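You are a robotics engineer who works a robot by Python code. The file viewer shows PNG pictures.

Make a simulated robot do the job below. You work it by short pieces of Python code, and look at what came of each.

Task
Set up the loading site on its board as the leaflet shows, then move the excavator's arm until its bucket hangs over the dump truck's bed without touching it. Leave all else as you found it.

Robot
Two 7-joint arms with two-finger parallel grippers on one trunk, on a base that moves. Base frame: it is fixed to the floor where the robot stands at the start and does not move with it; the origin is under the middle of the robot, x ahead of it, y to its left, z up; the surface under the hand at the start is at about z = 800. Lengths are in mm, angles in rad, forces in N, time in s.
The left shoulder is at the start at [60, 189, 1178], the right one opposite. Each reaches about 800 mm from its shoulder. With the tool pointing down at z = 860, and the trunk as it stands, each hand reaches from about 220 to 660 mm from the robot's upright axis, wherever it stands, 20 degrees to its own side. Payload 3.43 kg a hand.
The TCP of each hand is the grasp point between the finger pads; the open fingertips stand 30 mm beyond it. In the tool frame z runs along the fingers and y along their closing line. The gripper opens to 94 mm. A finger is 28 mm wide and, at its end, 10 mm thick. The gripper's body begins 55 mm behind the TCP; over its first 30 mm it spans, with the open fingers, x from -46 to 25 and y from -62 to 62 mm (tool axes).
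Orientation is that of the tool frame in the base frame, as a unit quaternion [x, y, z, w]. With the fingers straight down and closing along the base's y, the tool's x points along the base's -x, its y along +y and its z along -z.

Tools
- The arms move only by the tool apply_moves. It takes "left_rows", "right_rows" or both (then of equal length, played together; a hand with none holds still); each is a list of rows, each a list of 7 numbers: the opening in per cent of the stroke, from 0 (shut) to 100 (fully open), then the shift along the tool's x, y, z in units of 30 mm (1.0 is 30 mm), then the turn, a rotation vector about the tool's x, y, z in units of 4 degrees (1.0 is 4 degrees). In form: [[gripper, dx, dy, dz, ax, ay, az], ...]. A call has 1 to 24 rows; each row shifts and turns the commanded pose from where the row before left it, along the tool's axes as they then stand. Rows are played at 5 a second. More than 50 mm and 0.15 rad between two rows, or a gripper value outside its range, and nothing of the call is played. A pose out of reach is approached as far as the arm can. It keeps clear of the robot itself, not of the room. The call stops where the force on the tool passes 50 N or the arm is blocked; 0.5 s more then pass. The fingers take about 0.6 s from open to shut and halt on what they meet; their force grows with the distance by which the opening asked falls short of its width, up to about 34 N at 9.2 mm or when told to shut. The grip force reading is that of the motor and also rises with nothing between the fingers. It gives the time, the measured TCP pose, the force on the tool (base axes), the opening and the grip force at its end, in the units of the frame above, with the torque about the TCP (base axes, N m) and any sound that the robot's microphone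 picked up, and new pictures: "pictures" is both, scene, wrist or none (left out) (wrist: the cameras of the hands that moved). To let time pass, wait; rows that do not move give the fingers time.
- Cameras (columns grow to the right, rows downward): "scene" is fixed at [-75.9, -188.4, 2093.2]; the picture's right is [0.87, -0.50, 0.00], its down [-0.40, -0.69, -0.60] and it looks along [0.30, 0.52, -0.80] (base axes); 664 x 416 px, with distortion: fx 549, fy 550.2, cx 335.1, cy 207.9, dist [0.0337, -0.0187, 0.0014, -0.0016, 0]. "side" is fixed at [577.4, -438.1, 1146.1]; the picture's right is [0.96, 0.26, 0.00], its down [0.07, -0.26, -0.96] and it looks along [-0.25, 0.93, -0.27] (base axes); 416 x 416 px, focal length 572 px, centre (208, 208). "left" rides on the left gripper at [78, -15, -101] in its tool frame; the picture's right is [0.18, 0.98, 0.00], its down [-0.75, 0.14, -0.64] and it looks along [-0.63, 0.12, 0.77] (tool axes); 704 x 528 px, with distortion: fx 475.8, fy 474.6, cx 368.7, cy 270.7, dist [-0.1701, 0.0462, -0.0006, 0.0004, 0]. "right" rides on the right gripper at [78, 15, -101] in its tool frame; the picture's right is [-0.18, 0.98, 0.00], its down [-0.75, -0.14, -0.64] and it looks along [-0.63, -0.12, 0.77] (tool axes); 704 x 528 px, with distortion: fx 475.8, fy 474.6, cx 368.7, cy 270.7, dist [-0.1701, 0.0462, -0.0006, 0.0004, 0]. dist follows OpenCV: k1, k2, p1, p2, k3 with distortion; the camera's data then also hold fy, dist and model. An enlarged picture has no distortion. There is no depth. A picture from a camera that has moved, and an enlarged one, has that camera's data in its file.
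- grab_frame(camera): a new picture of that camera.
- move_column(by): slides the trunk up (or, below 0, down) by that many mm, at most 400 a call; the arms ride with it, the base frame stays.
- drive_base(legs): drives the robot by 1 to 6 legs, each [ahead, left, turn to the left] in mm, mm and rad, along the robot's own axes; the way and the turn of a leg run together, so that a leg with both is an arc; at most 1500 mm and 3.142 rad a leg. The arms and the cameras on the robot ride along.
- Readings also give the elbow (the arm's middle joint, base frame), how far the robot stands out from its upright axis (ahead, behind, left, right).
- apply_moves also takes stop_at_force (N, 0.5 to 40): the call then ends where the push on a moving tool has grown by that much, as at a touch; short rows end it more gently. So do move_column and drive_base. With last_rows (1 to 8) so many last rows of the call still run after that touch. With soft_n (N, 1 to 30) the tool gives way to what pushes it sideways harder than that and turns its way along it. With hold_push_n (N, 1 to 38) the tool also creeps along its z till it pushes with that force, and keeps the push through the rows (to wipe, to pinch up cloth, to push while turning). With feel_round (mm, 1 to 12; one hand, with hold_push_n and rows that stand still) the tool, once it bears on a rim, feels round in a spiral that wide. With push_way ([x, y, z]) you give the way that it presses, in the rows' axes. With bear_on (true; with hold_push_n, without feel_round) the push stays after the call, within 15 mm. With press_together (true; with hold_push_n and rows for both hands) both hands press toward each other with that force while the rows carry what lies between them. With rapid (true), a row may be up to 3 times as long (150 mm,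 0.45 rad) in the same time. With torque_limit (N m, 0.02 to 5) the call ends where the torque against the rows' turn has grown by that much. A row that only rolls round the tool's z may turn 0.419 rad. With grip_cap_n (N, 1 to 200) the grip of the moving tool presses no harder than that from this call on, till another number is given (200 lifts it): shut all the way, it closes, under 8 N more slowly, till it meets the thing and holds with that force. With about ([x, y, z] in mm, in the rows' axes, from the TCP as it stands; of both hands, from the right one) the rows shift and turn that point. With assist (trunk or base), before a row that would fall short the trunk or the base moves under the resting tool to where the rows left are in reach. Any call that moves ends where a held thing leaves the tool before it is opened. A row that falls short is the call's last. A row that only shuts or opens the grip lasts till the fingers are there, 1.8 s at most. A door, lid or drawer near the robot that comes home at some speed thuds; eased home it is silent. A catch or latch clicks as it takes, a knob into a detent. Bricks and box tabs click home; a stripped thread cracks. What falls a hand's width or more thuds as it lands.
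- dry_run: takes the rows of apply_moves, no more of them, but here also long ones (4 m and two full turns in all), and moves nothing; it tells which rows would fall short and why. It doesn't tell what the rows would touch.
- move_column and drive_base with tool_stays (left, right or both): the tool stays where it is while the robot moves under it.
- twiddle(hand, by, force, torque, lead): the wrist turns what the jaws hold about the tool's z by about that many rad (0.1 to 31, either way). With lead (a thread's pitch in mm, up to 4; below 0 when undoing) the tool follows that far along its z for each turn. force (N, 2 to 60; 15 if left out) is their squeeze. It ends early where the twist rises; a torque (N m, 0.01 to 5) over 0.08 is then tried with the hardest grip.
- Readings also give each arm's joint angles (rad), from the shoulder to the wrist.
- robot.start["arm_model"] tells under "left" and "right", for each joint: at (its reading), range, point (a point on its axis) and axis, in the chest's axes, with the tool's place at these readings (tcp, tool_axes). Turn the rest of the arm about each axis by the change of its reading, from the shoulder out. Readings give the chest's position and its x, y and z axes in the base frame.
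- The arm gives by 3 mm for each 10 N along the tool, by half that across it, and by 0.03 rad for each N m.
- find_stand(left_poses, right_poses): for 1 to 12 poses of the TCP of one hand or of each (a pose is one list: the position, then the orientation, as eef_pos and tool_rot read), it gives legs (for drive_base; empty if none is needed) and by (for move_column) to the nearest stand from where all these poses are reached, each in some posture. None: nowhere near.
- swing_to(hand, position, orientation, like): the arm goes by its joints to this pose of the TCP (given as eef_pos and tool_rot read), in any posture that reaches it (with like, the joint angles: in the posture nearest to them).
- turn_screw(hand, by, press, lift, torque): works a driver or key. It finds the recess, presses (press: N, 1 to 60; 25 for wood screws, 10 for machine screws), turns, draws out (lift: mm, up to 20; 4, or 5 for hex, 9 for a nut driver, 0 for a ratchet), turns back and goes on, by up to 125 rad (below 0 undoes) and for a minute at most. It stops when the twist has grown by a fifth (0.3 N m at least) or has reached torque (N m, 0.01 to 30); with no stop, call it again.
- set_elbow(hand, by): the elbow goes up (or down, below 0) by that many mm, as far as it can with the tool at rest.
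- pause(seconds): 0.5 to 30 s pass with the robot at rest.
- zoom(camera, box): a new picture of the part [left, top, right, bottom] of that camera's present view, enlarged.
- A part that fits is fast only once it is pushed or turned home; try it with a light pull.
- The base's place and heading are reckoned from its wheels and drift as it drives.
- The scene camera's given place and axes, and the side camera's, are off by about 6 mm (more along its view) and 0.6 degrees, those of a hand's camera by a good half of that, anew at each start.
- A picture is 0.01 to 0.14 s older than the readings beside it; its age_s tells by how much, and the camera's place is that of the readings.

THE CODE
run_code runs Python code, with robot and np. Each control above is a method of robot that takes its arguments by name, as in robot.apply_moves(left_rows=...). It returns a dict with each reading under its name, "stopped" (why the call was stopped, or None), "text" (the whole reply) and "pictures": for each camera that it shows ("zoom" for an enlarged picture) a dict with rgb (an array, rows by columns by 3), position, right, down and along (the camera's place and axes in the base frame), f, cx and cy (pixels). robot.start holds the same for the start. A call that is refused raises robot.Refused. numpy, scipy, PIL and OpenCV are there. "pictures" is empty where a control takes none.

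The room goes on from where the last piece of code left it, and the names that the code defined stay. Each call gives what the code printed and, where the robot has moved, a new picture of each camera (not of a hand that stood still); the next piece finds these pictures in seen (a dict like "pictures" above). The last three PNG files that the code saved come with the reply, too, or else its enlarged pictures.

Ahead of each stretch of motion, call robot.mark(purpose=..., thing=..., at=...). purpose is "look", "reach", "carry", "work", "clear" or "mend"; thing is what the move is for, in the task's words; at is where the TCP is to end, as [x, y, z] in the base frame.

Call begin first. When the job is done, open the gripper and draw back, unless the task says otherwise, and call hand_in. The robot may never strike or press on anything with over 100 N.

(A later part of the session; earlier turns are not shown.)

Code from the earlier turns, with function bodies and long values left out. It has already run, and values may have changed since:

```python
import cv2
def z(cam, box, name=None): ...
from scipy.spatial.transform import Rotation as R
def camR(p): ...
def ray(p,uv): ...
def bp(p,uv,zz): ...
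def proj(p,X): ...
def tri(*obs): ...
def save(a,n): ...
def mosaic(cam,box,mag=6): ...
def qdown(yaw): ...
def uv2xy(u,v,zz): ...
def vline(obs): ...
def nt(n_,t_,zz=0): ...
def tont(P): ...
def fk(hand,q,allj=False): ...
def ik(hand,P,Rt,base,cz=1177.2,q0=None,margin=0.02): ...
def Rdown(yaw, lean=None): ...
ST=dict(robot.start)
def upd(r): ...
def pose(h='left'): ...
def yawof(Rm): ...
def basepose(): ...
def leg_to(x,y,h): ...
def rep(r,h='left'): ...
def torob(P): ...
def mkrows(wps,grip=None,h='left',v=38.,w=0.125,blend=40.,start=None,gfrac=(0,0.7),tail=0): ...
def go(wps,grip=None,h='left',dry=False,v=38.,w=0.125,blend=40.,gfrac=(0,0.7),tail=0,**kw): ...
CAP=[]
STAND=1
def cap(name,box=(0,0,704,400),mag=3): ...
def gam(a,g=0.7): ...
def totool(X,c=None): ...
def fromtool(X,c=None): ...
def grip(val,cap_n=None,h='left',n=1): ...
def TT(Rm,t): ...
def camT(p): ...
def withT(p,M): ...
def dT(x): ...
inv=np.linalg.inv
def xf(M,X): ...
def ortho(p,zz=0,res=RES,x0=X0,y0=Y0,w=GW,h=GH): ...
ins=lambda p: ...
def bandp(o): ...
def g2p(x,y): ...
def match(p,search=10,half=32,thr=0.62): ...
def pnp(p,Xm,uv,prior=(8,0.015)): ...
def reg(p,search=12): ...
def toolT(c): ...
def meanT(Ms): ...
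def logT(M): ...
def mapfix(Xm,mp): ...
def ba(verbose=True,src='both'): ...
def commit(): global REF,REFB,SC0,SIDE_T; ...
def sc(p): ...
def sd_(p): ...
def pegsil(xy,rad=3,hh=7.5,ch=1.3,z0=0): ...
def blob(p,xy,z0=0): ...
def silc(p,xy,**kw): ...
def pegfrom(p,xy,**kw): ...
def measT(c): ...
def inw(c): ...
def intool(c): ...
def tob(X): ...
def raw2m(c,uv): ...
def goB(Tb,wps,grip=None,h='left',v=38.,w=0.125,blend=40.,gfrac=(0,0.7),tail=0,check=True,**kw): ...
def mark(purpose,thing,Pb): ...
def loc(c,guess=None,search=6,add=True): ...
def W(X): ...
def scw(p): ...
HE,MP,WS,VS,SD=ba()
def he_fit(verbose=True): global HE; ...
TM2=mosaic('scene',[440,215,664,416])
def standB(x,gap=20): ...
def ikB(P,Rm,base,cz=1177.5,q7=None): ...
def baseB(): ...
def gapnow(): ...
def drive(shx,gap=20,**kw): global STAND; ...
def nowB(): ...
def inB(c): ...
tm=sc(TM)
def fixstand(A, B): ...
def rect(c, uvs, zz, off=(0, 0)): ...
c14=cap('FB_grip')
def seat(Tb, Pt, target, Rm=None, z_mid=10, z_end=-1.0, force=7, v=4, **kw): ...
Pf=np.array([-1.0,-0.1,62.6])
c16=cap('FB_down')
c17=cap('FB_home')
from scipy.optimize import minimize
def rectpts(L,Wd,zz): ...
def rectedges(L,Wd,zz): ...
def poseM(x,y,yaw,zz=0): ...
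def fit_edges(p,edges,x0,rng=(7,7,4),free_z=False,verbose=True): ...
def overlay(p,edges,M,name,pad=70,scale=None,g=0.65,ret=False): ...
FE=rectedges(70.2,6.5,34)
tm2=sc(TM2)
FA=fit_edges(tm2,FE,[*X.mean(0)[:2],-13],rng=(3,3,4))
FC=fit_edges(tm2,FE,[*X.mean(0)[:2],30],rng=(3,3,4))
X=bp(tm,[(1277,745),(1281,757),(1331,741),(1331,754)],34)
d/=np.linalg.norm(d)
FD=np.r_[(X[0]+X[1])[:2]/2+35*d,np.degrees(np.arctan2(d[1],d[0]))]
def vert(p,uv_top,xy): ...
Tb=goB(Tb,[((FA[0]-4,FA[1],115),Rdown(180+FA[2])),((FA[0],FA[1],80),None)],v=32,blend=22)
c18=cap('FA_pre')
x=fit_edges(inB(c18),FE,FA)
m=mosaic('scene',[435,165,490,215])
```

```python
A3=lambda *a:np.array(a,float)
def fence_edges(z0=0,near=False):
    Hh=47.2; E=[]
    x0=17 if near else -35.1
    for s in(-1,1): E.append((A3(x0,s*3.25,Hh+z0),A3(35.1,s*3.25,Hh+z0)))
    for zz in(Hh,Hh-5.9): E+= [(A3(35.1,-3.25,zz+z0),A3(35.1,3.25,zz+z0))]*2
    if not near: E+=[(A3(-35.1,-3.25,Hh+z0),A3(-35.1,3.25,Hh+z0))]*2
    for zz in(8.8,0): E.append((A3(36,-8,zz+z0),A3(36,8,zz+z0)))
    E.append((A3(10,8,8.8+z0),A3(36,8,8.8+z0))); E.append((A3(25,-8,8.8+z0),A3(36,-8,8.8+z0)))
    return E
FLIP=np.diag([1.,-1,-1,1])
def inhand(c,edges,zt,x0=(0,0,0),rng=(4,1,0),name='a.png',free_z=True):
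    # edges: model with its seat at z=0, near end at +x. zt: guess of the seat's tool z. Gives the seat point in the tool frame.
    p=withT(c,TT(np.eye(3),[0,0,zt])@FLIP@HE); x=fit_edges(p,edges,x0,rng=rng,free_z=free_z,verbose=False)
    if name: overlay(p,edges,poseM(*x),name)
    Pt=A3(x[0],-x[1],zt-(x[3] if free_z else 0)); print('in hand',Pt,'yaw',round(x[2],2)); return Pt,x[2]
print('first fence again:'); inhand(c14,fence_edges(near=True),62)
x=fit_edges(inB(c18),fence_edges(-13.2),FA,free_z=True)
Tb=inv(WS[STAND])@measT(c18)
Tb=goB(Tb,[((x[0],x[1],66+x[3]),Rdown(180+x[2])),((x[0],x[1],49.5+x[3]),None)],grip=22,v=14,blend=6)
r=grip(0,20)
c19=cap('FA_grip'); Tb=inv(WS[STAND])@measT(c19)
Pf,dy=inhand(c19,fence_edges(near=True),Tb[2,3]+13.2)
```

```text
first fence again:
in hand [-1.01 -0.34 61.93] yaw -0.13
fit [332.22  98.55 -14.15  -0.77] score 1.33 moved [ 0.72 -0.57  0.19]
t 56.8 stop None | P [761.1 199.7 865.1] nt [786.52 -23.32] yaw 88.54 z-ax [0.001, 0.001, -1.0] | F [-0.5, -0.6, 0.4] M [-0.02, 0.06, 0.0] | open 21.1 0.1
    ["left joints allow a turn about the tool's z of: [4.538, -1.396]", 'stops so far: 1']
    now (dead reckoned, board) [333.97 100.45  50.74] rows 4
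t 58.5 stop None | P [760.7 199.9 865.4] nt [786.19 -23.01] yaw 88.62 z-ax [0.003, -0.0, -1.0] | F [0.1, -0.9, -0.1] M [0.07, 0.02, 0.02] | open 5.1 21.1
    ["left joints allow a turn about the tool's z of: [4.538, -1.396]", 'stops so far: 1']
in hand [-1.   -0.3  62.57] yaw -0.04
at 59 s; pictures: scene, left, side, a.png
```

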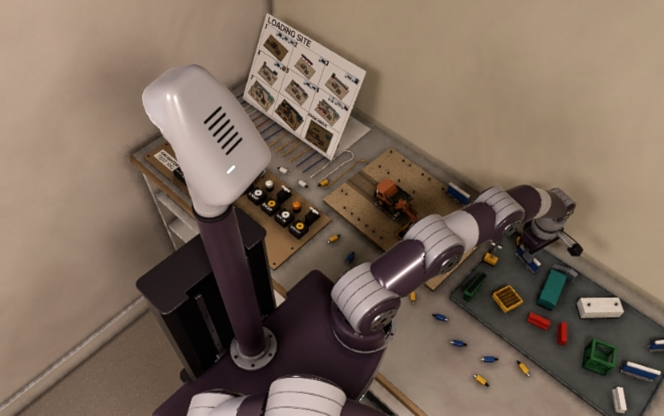

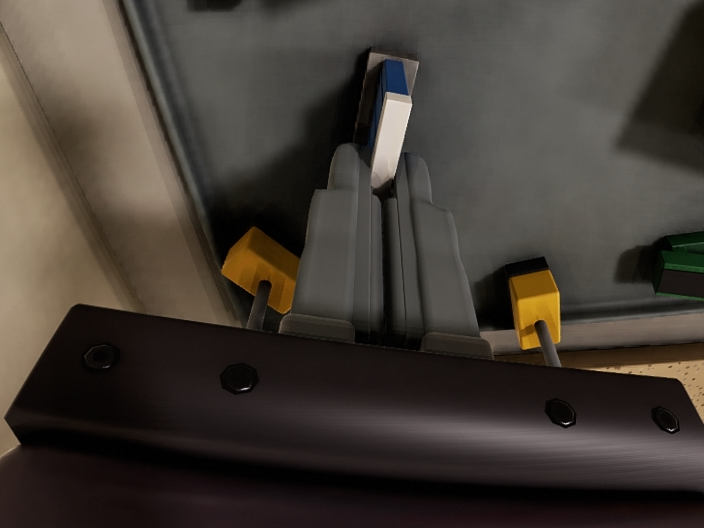

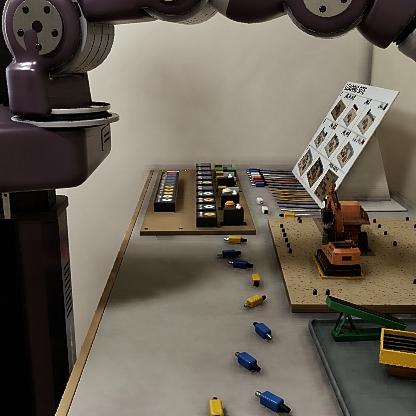

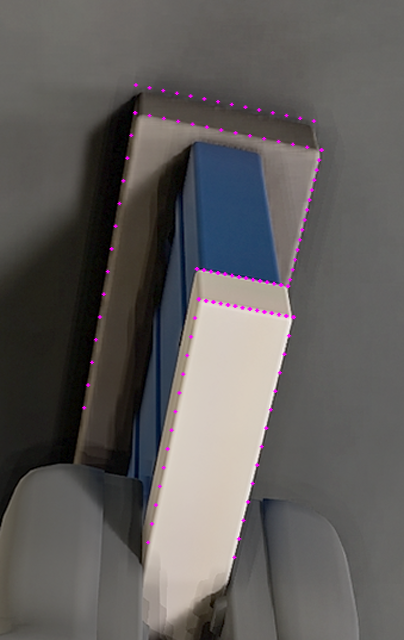

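```python
for a in [4,5,6]:
    print(a,ikB((-12,132.4-62*np.sin(np.radians(a)),82),Rdown(180,(90,a)),standB(-12-52,31))[1:], ikB((-168,132.2-62*np.sin(np.radians(a)),82),Rdown(180,(90,a)),standB(-168-52,31))[1:])
Rf=Rdown(180,(90,4.5))
mark('carry','fence panel',(-11,127.5,62))
Tb=goB(Tb,[(Tb[:3,3]+[0,-2,75],Tb[:3,:3]),((240,95,128),Rdown(180,(90,3)))],v=34,blend=30)
r=drive(-12,gap=31)
Tb=nowB(); print(Tb[:3,3])
Tb=goB(Tb,[((-13,122,116),Rf),((-12.5,127,83),Rf)],v=28,blend=15)
c20=cap('FA_over'); Tb=loc(c20,search=12); Pf,dy=inhand(c20,fence_edges(near=True),Pf[2],name=None); print('seat',xf(Tb,Pf))
he_fit(); print(gapnow())
```

```text
4 (np.float64(2.2346242853955745e-05), np.float64(5.92612383528307e-08)) (np.float64(0.00018079345549317443), np.float64(6.632332248228311e-07))
5 (np.float64(1.8393450537348526e-05), np.float64(4.9263803855354567e-08)) (np.float64(2.3018689820822983e-05), np.float64(6.02700536788507e-08))
6 (np.float64(1.531336242046821e-05), np.float64(4.104810662263011e-08)) (np.float64(1.8972196246738404e-05), np.float64(4.9872101633697615e-08))
t 60.5 stop None | P [733.8 289.5 942.1] nt [785.68  70.54] yaw 102.17 z-ax [0.049, 0.007, -0.999] | F [0.5, -0.2, -1.1] M [-0.01, -0.02, -0.01] | open 5.1 21.0
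    ["left joints allow a turn about the tool's z of: [4.538, -1.396]", 'stops so far: 1']
    now (dead reckoned, board) [240.3   93.09 127.83] rows 7
leg [-234.31    0.22    0.  ] stop None t 62.8 base [ -60.45 -641.85    0.04] gap,head [34.59  0.25] out [405.0, 257.0, 768.0, 278.0] chest z 1177.3
['stops so far: 1']
[  7.26  86.3  128.14]
t 64.2 stop None | P [713.3 543.1 898.1] nt [837.62 319.61] yaw 102.43 z-ax [0.071, 0.015, -0.997] | F [0.2, 0.0, 0.5] M [-0.02, -0.01, 0.01] | open 5.1 20.9
    ["left joints allow a turn about the tool's z of: [4.538, -1.396]", 'stops so far: 1']
    now (dead reckoned, board) [-11.88 127.52  83.74] rows 5
loc FA_over 99 0.24 tool [-13.24 126.93  84.57] yaw 179.82 z-ax [0.002, 0.075, -0.997] | guess off [-1.72 -1.31  0.76]
in hand [-0.69 -0.53 61.61] yaw -0.11
seat [-13.82 132.05  23.17]
HE [ 73.59 -14.34 -98.62] [-0.01 -0.33 -0.11] sig [0.35 0.49 0.78] z 814.3244298738935 tilt [-0.37  0.07] rms [0.42 0.44 0.48 1.76 1.16 0.93]
(np.float64(35.74021940927901), np.float64(0.17821053503949763))
at 64 s; pictures: scene, right, left, side, 534_zoom.png, 535_zoom.png, 536_zoom.png
```

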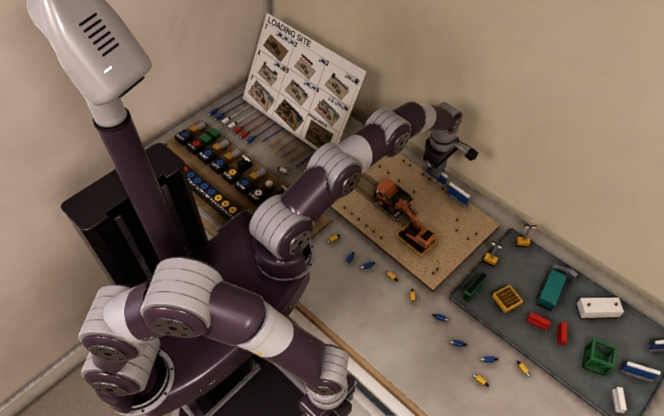

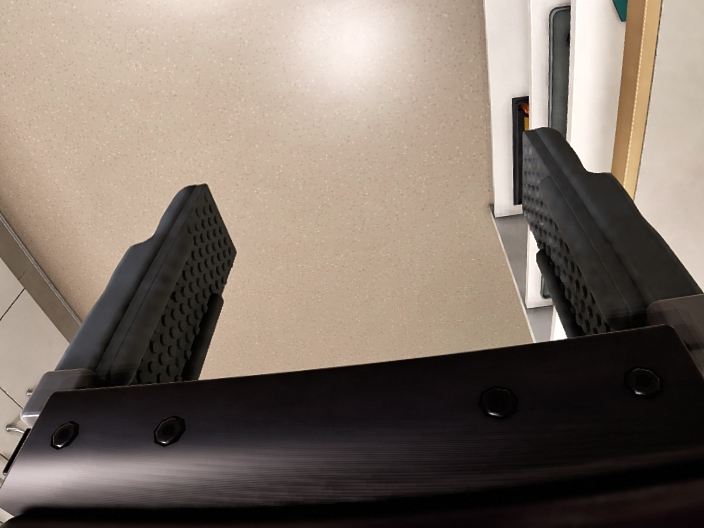

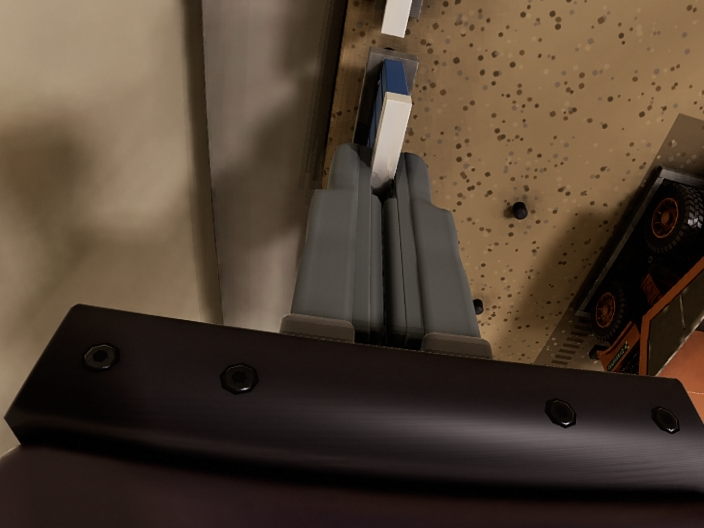

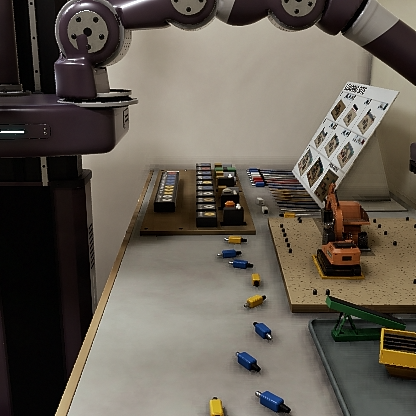

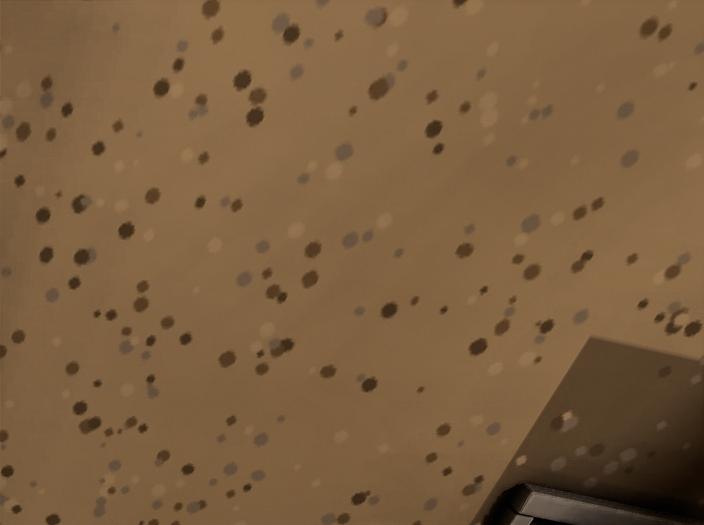

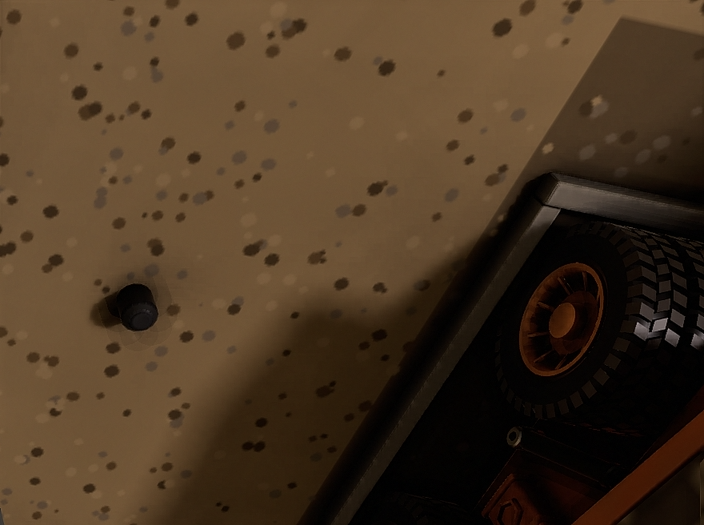

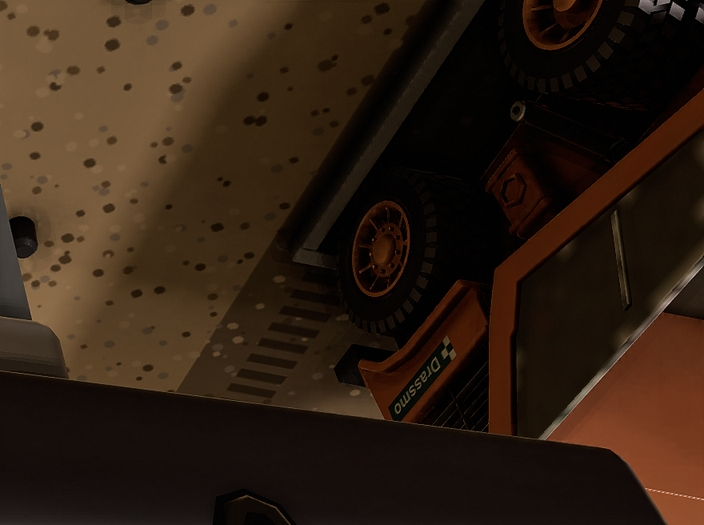

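```python
def tiny(): save(np.zeros((8,8,3),np.uint8),'t.png')
def yawfix(Tb,yaw): return R.from_euler('z',(yaw-yawof(Tb[:3,:3])+180)%360-180,degrees=True).as_matrix()@Tb[:3,:3]
def rep(r,h='left'):
    P,Rm=pose(h)
    print('t',r['t'],'stop',(r['stopped'] or '-')[:90],'| F',r.get(h+'_contact_force'),'M',r.get(h+'_moment'),'| open',r.get(h+'_opening'),r.get(h+'_grip_force'))
    extra=[l for l in r['text'].split('\n') if not l.startswith(('t:','left','right_','trunk travel','robot x','stands out','chest','stops so far','stopped'))]
    if extra: print('   ',extra)
Pf=A3(-0.85,-0.3,62)
mark('carry','fence panel',(-11,127.8,62))
Tb=seat(Tb,Pf,(-11.8,132.5,0),Rm=yawfix(Tb,180.05),z_end=-3.5)
c21=cap('FA_down'); Tb=loc(c21); print('seat',xf(Tb,Pf))
m=mosaic('scene',[420,155,480,210]); save(cv2.resize(gam(m['rgb'],0.6),None,fx=1.8,fy=1.8,interpolation=cv2.INTER_CUBIC),'b.png')
```

```text
seat point now [-13.98 131.85  22.76]
t 66.6 stop stopped in row 9 (left hand): the force on the tool changed by as much as was asked; the c | F [1.7, 0.4, 0.1] M [0.01, -0.08, 0.08] | open 5.1 21.6
    now (dead reckoned, board) [-12.18 127.97  63.07] rows 9
loc FA_down 84 0.36 tool [-11.   126.91  62.92] yaw 179.92 z-ax [-0.001, 0.09, -0.996] | guess off [1.26 0.   0.04]
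seat [-11.94 132.78   1.2 ]
at 67 s; pictures: scene, left, side, b.png
```

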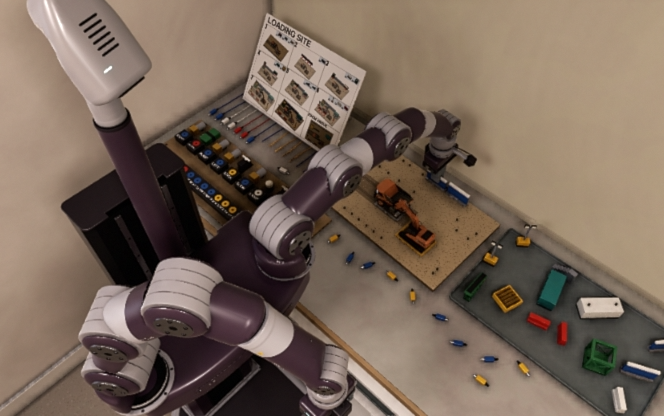

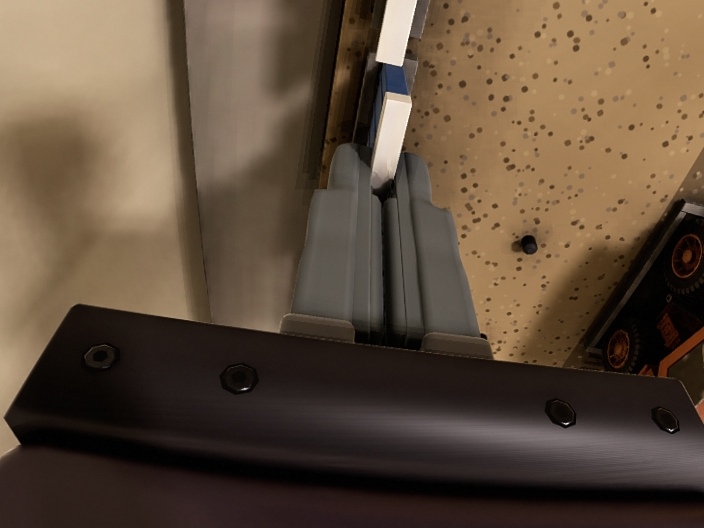

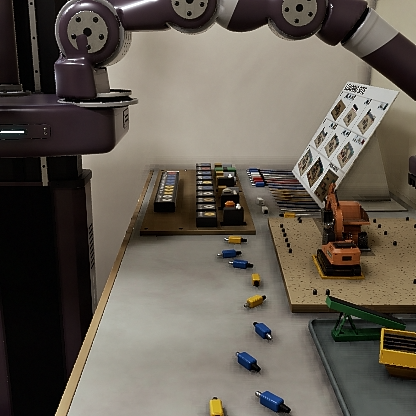

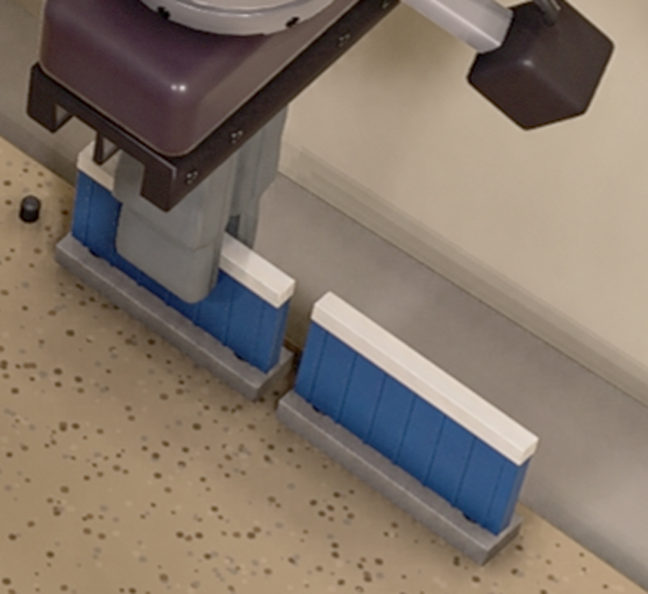

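```python
def before_drive(P,shx,gap=32):
    b0=baseB(); b1=standB(shx-52,gap); M=poseM(b0[0],b0[1],np.degrees(b0[2]))@inv(poseM(b1[0],b1[1],np.degrees(b1[2]))); return xf(M,P)
mark('clear','fence panel',(0,110,125))
r=grip(30)
mark('reach','fence panel',(FC[0],FC[1],50))
Pn=before_drive((FC[0],FC[1],130),430); print(Pn)
Tb=goB(Tb,[(Tb[:3,3]+[0,-3,45],Tb[:3,:3]),(Pn,Rdown(180+FC[2]))],v=38,blend=25)
r=drive(430,gap=32)
Tb=nowB(); print(Tb[:3,3])
Tb=goB(Tb,[((FC[0],FC[1],82),Rdown(180+FC[2]))],v=28)
c22=cap('FC_pre'); x=fit_edges(inB(c22),fence_edges(-13.2),FC,free_z=True,rng=(10,10,4)); overlay(inB(c22),fence_edges(-13.2),poseM(*x),'a.png')
```

```text
t 67.1 stop - | F [0.8, 0.2, -0.4] M [0.03, -0.01, 0.02] | open 28.3 0.1
[242.88   6.68 130.  ]
t 70.3 stop - | F [-0.4, 0.9, 0.1] M [0.0, 0.03, -0.03] | open 28.3 0.2
    now (dead reckoned, board) [244.11   8.46 129.57] rows 11
leg [441.55   3.05  -0.  ] stop None t 73.1 base [ 375.53 -623.21    0.04] gap,head [32.29 -0.05] out [418.0, 257.0, 706.0, 278.0] chest z 1177.2
['stops so far: 1']
[680.29  26.42 131.93]
t 74.4 stop - | F [0.2, 0.0, -0.3] M [0.01, 0.01, -0.01] | open 28.3 0.1
    now (dead reckoned, board) [688.19  26.01  81.23] rows 4
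fit [683.    27.71  26.92   0.08] score 1.42 moved [-3.    1.71  0.54]
at 74 s; pictures: scene, right, left, side, a.png
```

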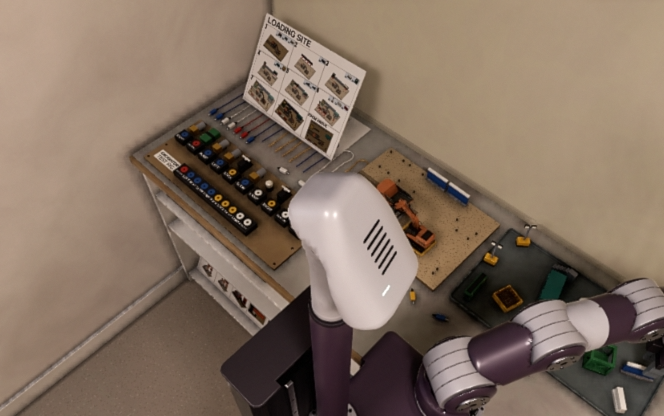

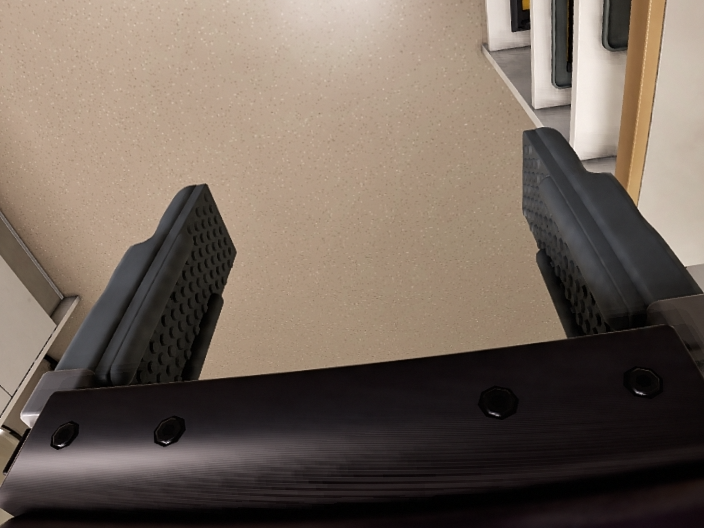

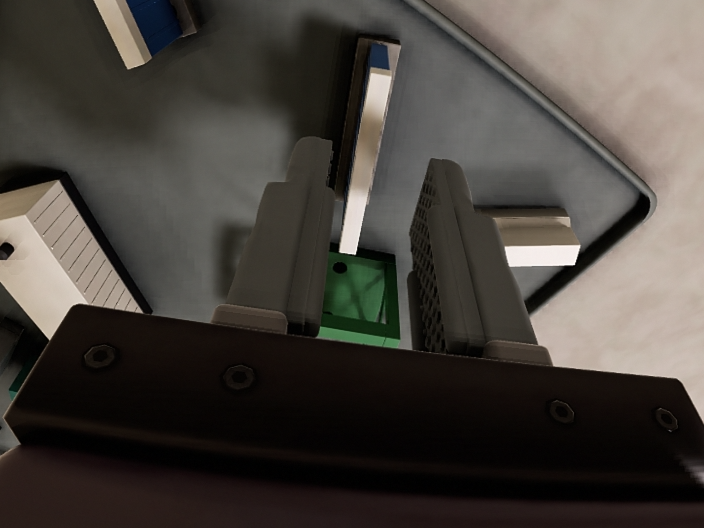

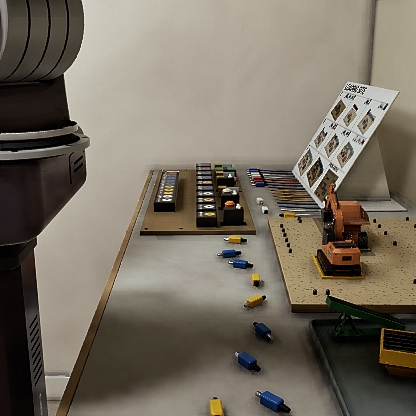

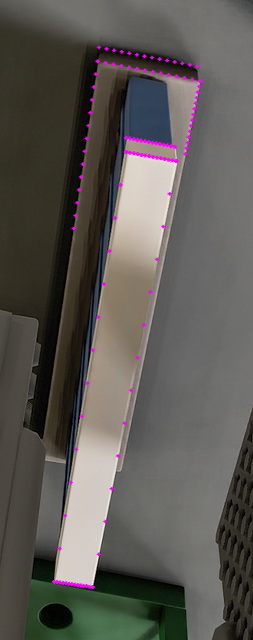

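```python
def pick_fence(c,x):
    Tb=inv(WS[STAND])@measT(c)
    Tb=goB(Tb,[((x[0],x[1],66+x[3]),Rdown(180+x[2])),((x[0],x[1],49.2+x[3]),None)],grip=22,v=14,blend=6)
    grip(0,20)
    c2_=cap('grip'); Tb=inv(WS[STAND])@measT(c2_)
    Pf,dy=inhand(c2_,fence_edges(near=True),Tb[2,3]+13.2)
    assert 4<ST['left_opening']<7 and abs(Pf[0])<5
    return Tb,Pf
def carry_fence(Tb,Pf,xs,lean=5):
    Rf=Rdown(180,(90,lean)); yy=132.3-62*np.sin(np.radians(lean))
    mark('carry','fence panel',(xs,yy,62))
    Pn=before_drive((xs,82,128),xs,31)
    Tb=goB(Tb,[(Tb[:3,3]+[0,-2,76],Tb[:3,:3]),(Pn,Rdown(180,(90,3)))],v=36,blend=25)
    drive(xs,gap=31)
    Tb=nowB(); print(Tb[:3,3])
    Tb=goB(Tb,[((xs-3,yy-6,114),Rf),((xs-2.5,yy,83),Rf)],v=28,blend=15)
    c=cap('over'); Tb=loc(c,search=14); P2,dy=inhand(c,fence_edges(near=True),Pf[2]); print('seat',xf(Tb,(Pf+P2)/2))
    he_fit(False); print(gapnow())
    return Tb,(Pf+P2)/2
mark('reach','fence panel',(x[0],x[1],50))
Tb,Pf=pick_fence(c22,x)
Tb,Pf=carry_fence(Tb,Pf,-89.8)
```

```text
t 75.6 stop - | F [0.8, -0.1, 0.2] M [-0.01, 0.01, 0.03] | open 21.3 0.1
    now (dead reckoned, board) [682.01  27.98  48.61] rows 5
t 77.2 stop - | F [0.7, -0.2, -1.0] M [0.02, 0.02, 0.02] | open 4.9 21.2
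in hand [ 0.63 -0.56 61.71] yaw 0.24
t 80.1 stop - | F [0.2, 0.6, -0.2] M [-0.05, -0.01, 0.01] | open 4.9 20.6
    now (dead reckoned, board) [429.45  98.8  130.35] rows 12
leg [-517.55    1.04    0.  ] stop None t 83.3 base [-136.36 -641.33    0.05] gap,head [31.22  0.81] out [405.0, 254.0, 764.0, 278.0] chest z 1176.8
['stops so far: 1']
[-91.95  79.51 131.1 ]
t 84.6 stop - | F [-0.4, -0.5, -0.6] M [-0.04, -0.01, -0.01] | open 4.9 21.0
    now (dead reckoned, board) [-93.37 126.46  82.22] rows 5
loc over 125 0.32 tool [-85.22 128.92  81.75] yaw 179.37 z-ax [0.004, 0.091, -0.996] | guess off [7.75 1.66 0.24]
in hand [-0.26  0.35 64.54] yaw 0.17
seat [-84.78 134.77  18.89]
(np.float64(29.200592262039436), np.float64(0.2994213807105978))
at 85 s; pictures: scene, right, left, side, a.png
```

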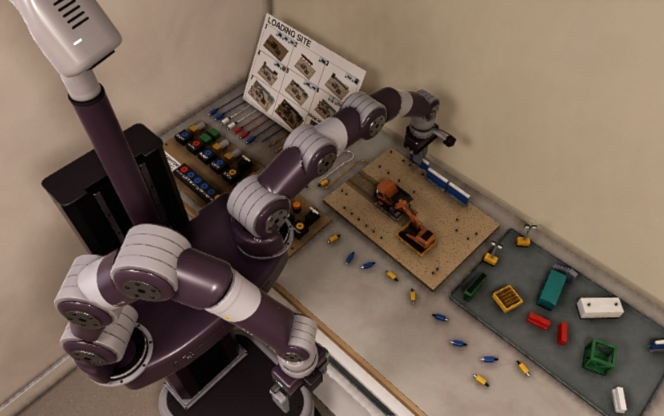

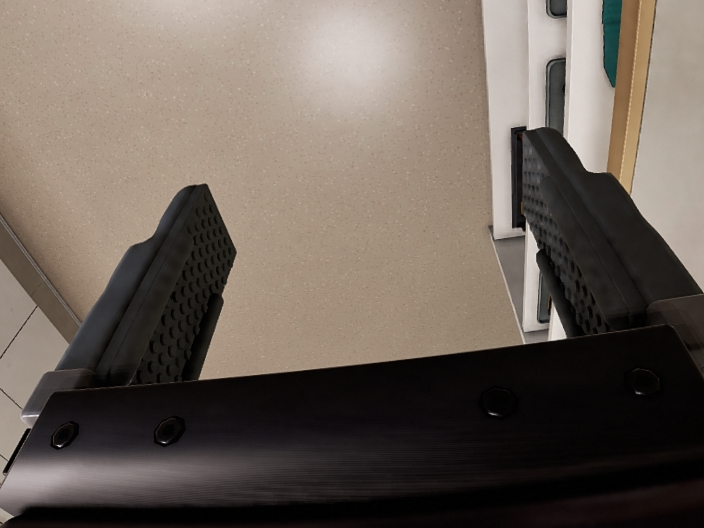

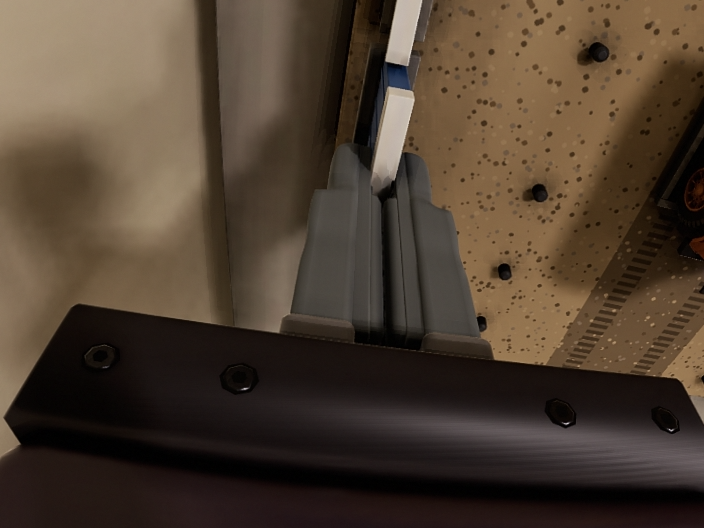

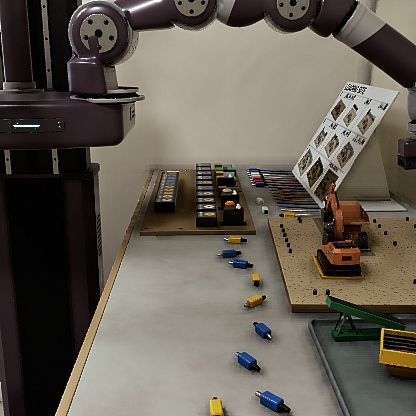

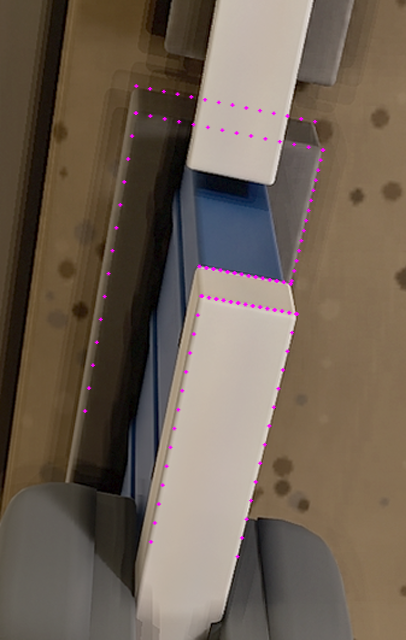

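```python
c=CAP[-1]; Pf,dy=inhand(c,fence_edges(near=True),61.8,free_z=False,name=None)
Pf=A3(Pf[0],-0.3,61.8)
Rm=yawfix(Tb,180.0); t=A3(-89.8,132.4,0)-Rm@Pf
Tb=goB(Tb,[(t+[0,0,15],Rm),(t+[0,0,9],Rm),(t+[0,0,-3.5],None)],v=4,blend=1.5,stop_at_force=7,check=False)
c=cap('down'); Tb=loc(c); print('seat',xf(Tb,Pf))
m=mosaic('scene',[400,140,480,210]); save(cv2.resize(gam(m['rgb'],0.6),None,fx=1.5,fy=1.5,interpolation=cv2.INTER_CUBIC),'b.png')
```

```text
in hand [ 0.63 -0.03 61.8 ] yaw 0.12
t 86.6 stop - | F [-0.3, -0.9, 3.5] M [0.05, -0.05, 0.03] | open 4.9 21.0
    now (dead reckoned, board) [-90.47 127.11  60.74] rows 9
loc down 95 0.49 tool [-90.33 126.96  60.91] yaw 179.9 z-ax [0.002, 0.093, -0.996] | guess off [ 0.76  0.34 -0.15]
seat [-89.59 132.98  -0.59]
at 87 s; pictures: scene, left, side, b.png
```

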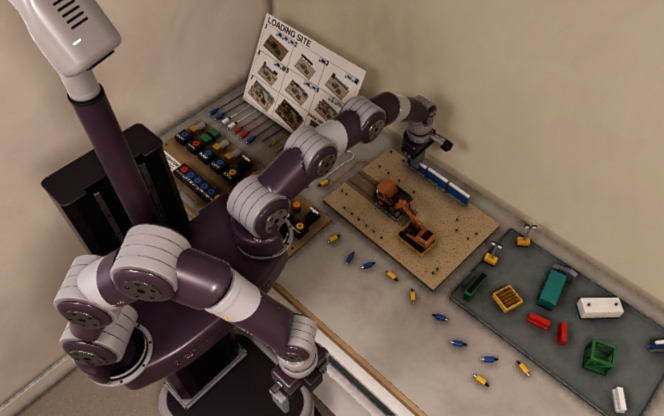

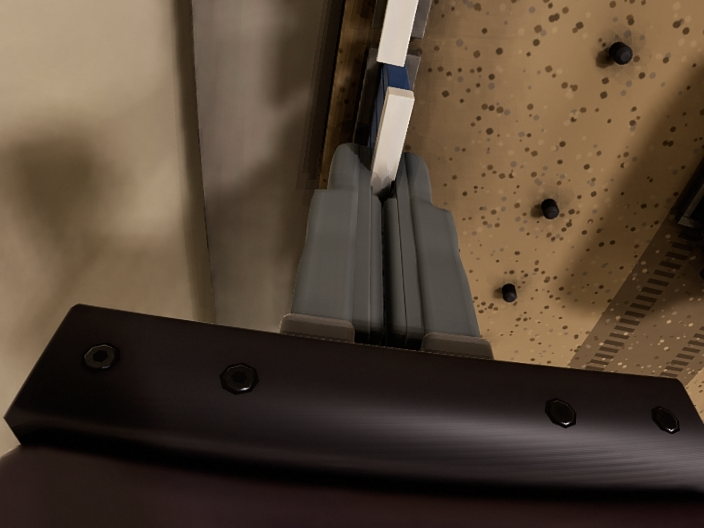

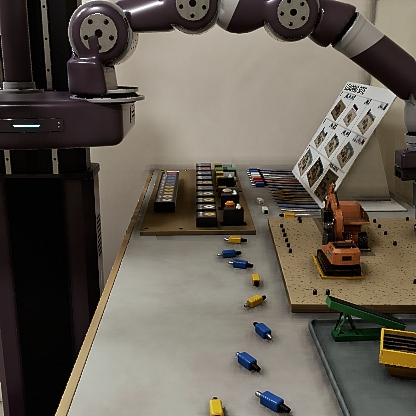

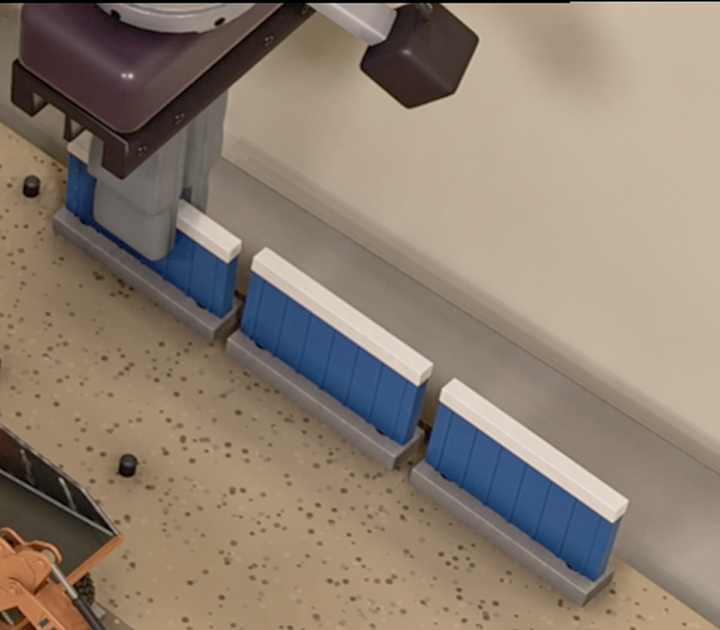

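```python
mark('clear','fence panel',(-90,110,125))
r=grip(30)
mark('reach','fence panel',(FD[0],FD[1],50))
Pn=before_drive((FD[0]-8,FD[1]-30,130),675,31); print(Pn)
Tb=goB(Tb,[(Tb[:3,3]+[0,-4,50],Tb[:3,:3]),(Pn+[0,-6,0],Rdown(115)),(Pn,Rdown(FD[2]))],v=38,w=0.14,blend=15)
r=drive(675,gap=31)
Tb=nowB(); print(Tb[:3,3])
c=cap('FD_high'); 
def rot180(E): return [(a*[-1,-1,1],b*[-1,-1,1]) for a,b in E]
x=fit_edges(inB(c),rot180(fence_edges(-13.2)),FD,free_z=True,rng=(12,12,4)); overlay(inB(c),rot180(fence_edges(-13.2)),poseM(*x),'a.png')
```

```text
t 88.3 stop - | F [0.2, 0.5, -0.4] M [0.03, 0.02, 0.0] | open 27.9 0.2
[-71.88  75.38 130.  ]
t 92.7 stop - | F [-0.6, -0.2, 0.2] M [0.02, 0.0, -0.02] | open 27.9 0.1
    now (dead reckoned, board) [-73.04  74.82 127.31] rows 20
leg [758.81  -3.78  -0.01] stop None t 96.6 base [ 618.77 -617.22    0.04] gap,head [35.43  0.18] out [406.0, 257.0, 763.0, 278.0] chest z 1176.5
['stops so far: 1']
[682.48  99.48 126.65]
fit [691.73 129.94  50.19   0.34] score 1.51 moved [-6.47 -1.74  0.47]
at 97 s; pictures: scene, right, left, side, a.png
```

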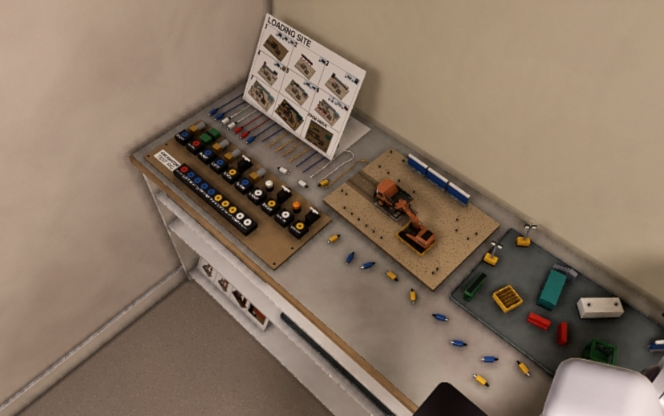

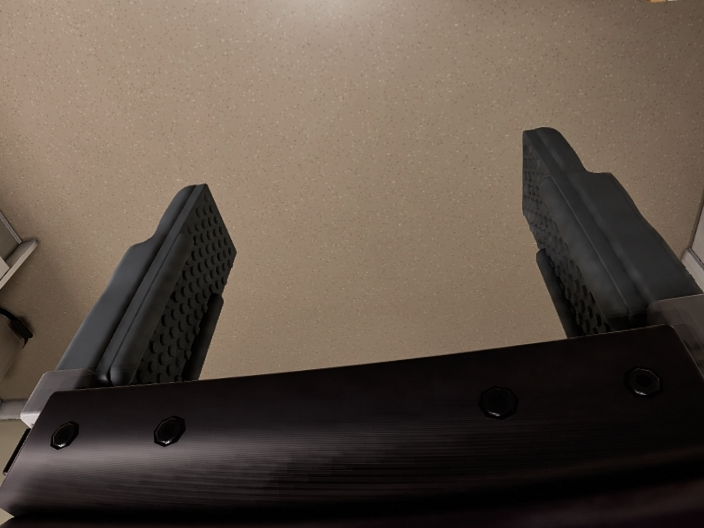

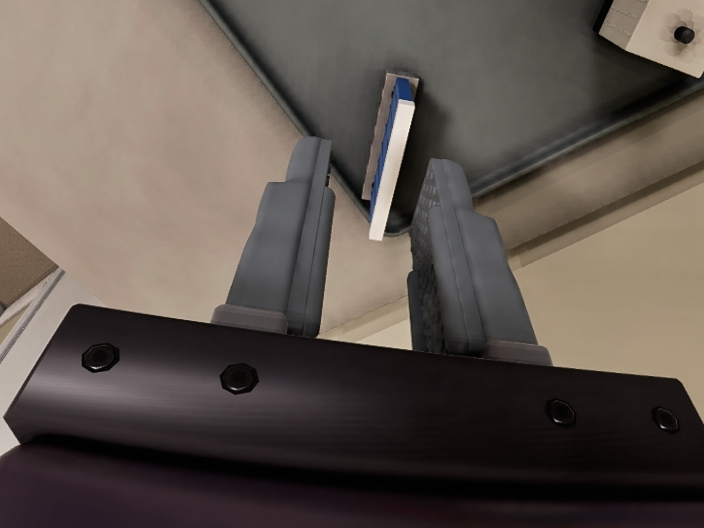

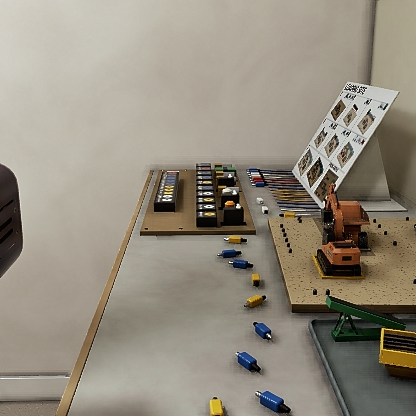

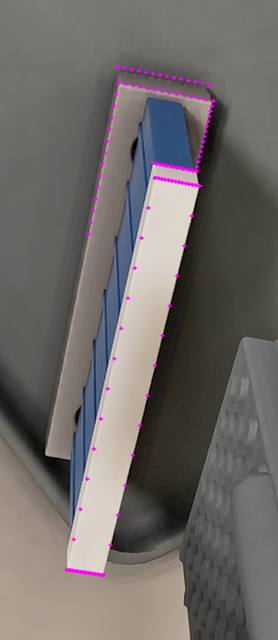

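```python
BM3=mosaic('scene',[318,135,505,295]); LM2=mosaic('scene',[235,5,375,165])
mark('reach','fence panel',(x[0],x[1],50))
Tb=inv(WS[STAND])@measT(c)
Rg=Rdown(x[2],(x[2]+90,1.5))
Tb=goB(Tb,[((x[0],x[1],76),Rg),((x[0],x[1],49.3),None)],grip=26,v=24,blend=12)
grip(0,20)
c=cap('grip'); Tb=inv(WS[STAND])@measT(c); print(Tb[:3,3],Tb[:3,2])
Pf,dy=inhand(c,fence_edges(near=True),Tb[2,3]+13.2,free_z=False,rng=(4,2,0))
```

```text
t 98.3 stop - | F [-0.1, -0.6, 0.3] M [-0.04, -0.04, 0.0] | open 25.2 0.0
    now (dead reckoned, board) [689.54 129.95  51.76] rows 6
t 99.2 stop - | F [1.2, 0.1, -0.3] M [0.03, 0.02, 0.02] | open 5.1 19.4
[689.12 129.79  50.81] [-0.02  0.02 -1.  ]
in hand [-1.24 -0.09 64.01] yaw -0.03
at 99 s; pictures: scene, left, side, a.png
```

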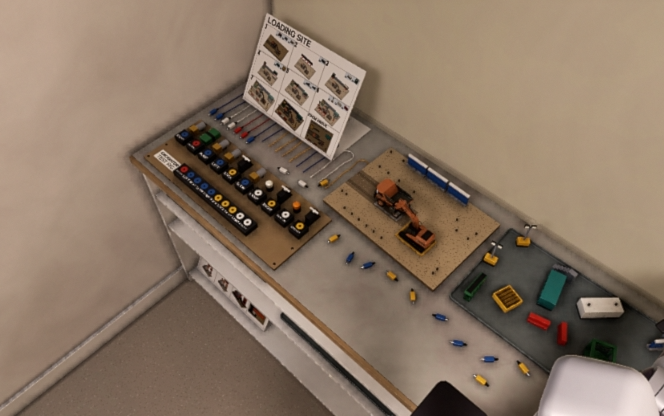

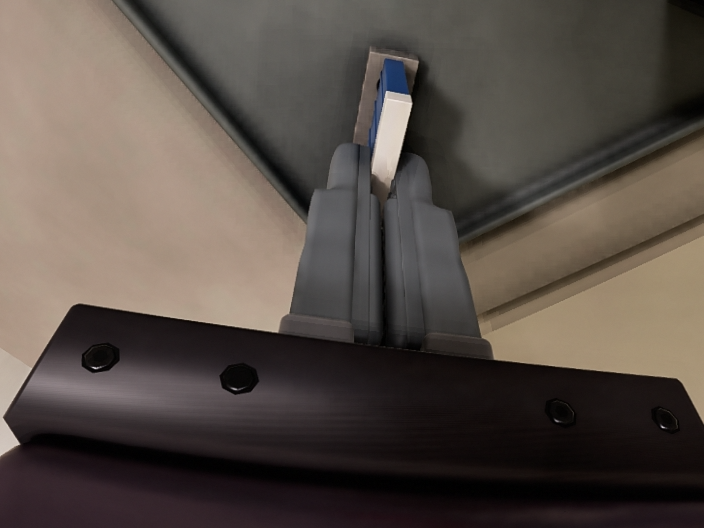

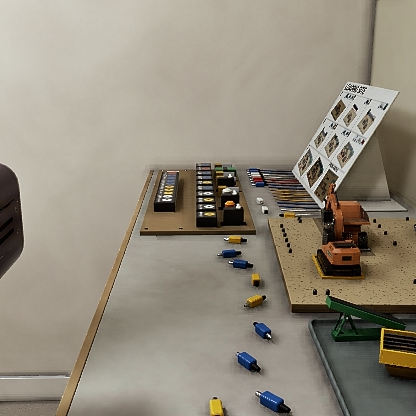

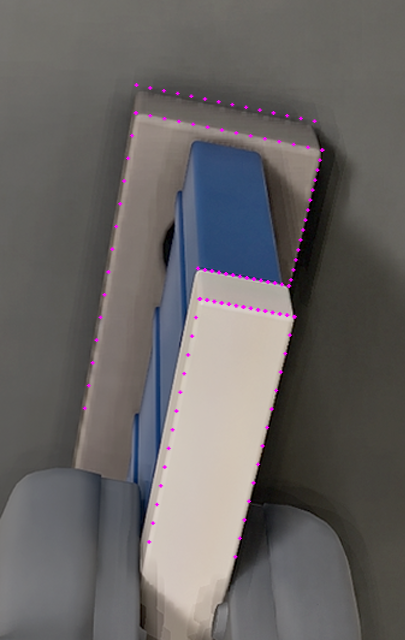

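```python
mark('carry','fence panel',(-168,127,62))
Pn=before_drive((-152,80,128),-150,31); print(Pn)
Tb=goB(Tb,[(Tb[:3,3]+[0,-4,50],Tb[:3,:3]),(Pn,Rdown(0,(90,3)))],v=34,blend=25)
drive(-150,gap=31)
c=cap('high'); Tb=loc(c,search=18); he_fit(); print(gapnow()); tiny()
```

```text
[660.42 109.33 128.  ]
t 102.5 stop - | F [0.4, -0.5, 0.2] M [-0.01, 0.04, 0.01] | open 5.1 19.3
    now (dead reckoned, board) [661.31 108.81 126.62] rows 11
leg [-819.59    5.6    -0.01] stop stopped in leg 1: the robot was blocked (the scanner: something stands in the base's way); the commanded pose is now the measured one t 110.3 base [  33.48 -636.79    0.04] gap,head [33.04  0.01] out [405.0, 254.0, 766.0, 280.0] chest z 1177.2
['stops so far: 2', "stopped in leg 1: the robot was blocked (the scanner: something stands in the base's way); the commanded pose is now the measured one"]
loc high 149 0.2 tool [ 87.6   94.52 126.8 ] yaw -0.42 z-ax [-0.0, 0.054, -0.999] | guess off [9.05 7.14 0.32]
HE [ 73.58 -14.31 -98.68] [ 0.01 -0.35 -0.13] sig [0.35 0.48 0.78] z 814.3064141896675 tilt [-0.01 -0.08] rms [0.45 0.38 0.42 1.6  1.15 0.82]
(np.float64(25.632201373070757), np.float64(-0.48478576456633504))
at 110 s; pictures: scene, right, left, side, t.png
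```

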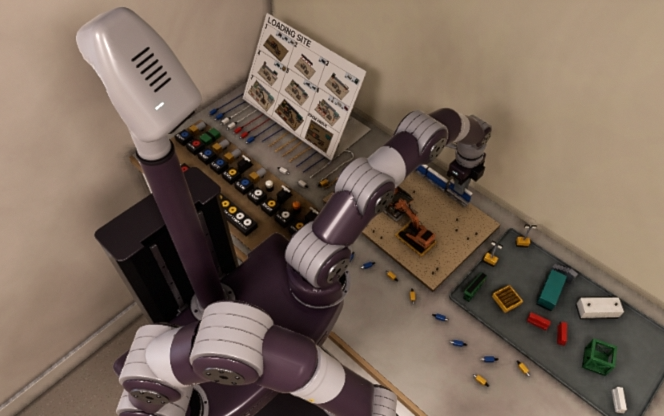

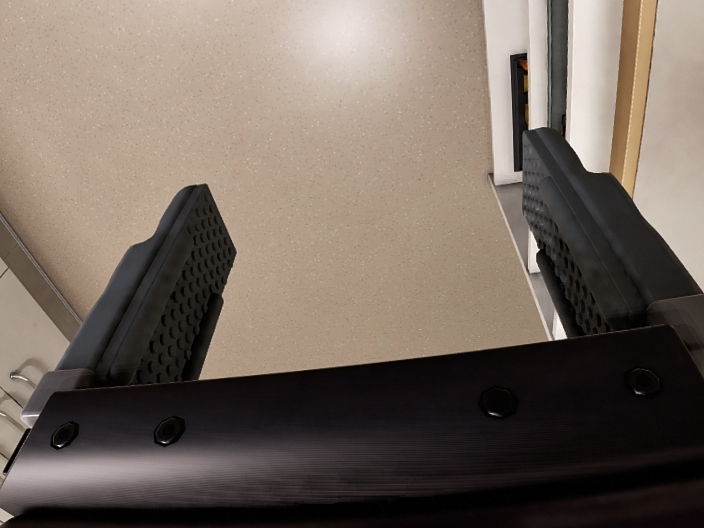

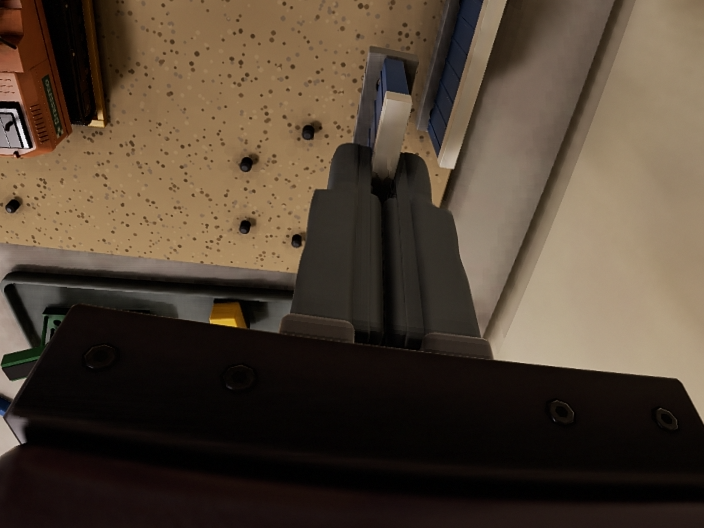

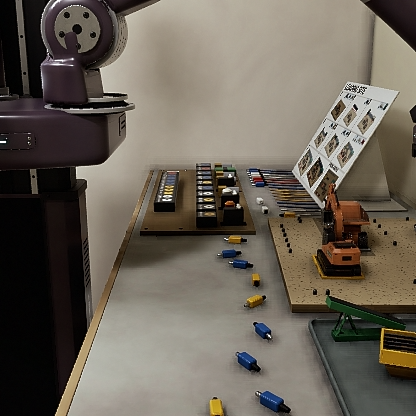

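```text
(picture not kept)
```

```python
r=drive(-155,gap=33)
c=cap('high'); Tb=loc(c,search=14); he_fit(False); print(gapnow())
Rf=Rdown(0,(90,5)); t=A3(-167.8,132.2,0)-Rf@A3(-1.24,-0.3,63.5)
Tb=goB(Tb,[(t+[-2,-5,50],Rf),(t+[-1,0,19],Rf)],v=28,blend=15)
c=cap('over'); Tb=loc(c); Pf,dy=inhand(c,fence_edges(near=True),63.5,free_z=False,rng=(3,1,0)); print('seat',xf(Tb,Pf))
```

```text
leg [-243.65   -8.39    0.01] stop None t 112.7 base [-209.41 -647.98    0.04] gap,head [35.12 -0.08] out [404.0, 254.0, 767.0, 278.0] chest z 1177.4
['stops so far: 2']
loc high 133 0.37 tool [-161.36   78.13  126.45] yaw 0.12 z-ax [0.001, 0.055, -0.998] | guess off [ 0.78 -0.56  0.39]
(np.float64(35.763798233491116), np.float64(-0.05359055516193155))
t 114.7 stop - | F [-0.4, 0.7, -0.5] M [-0.01, -0.01, 0.01] | open 5.1 18.7
    now (dead reckoned, board) [-171.78  127.57   81.72] rows 5
loc over 117 0.4 tool [-170.05  128.24   82.2 ] yaw 0.01 z-ax [0.0, 0.084, -0.996] | guess off [ 1.3   0.71 -0.36]
in hand [-1.05 -0.24 63.5 ] yaw -0.08
seat [-168.99  133.31   18.9 ]
at 115 s; pictures: scene, right, left, side, a.png
```

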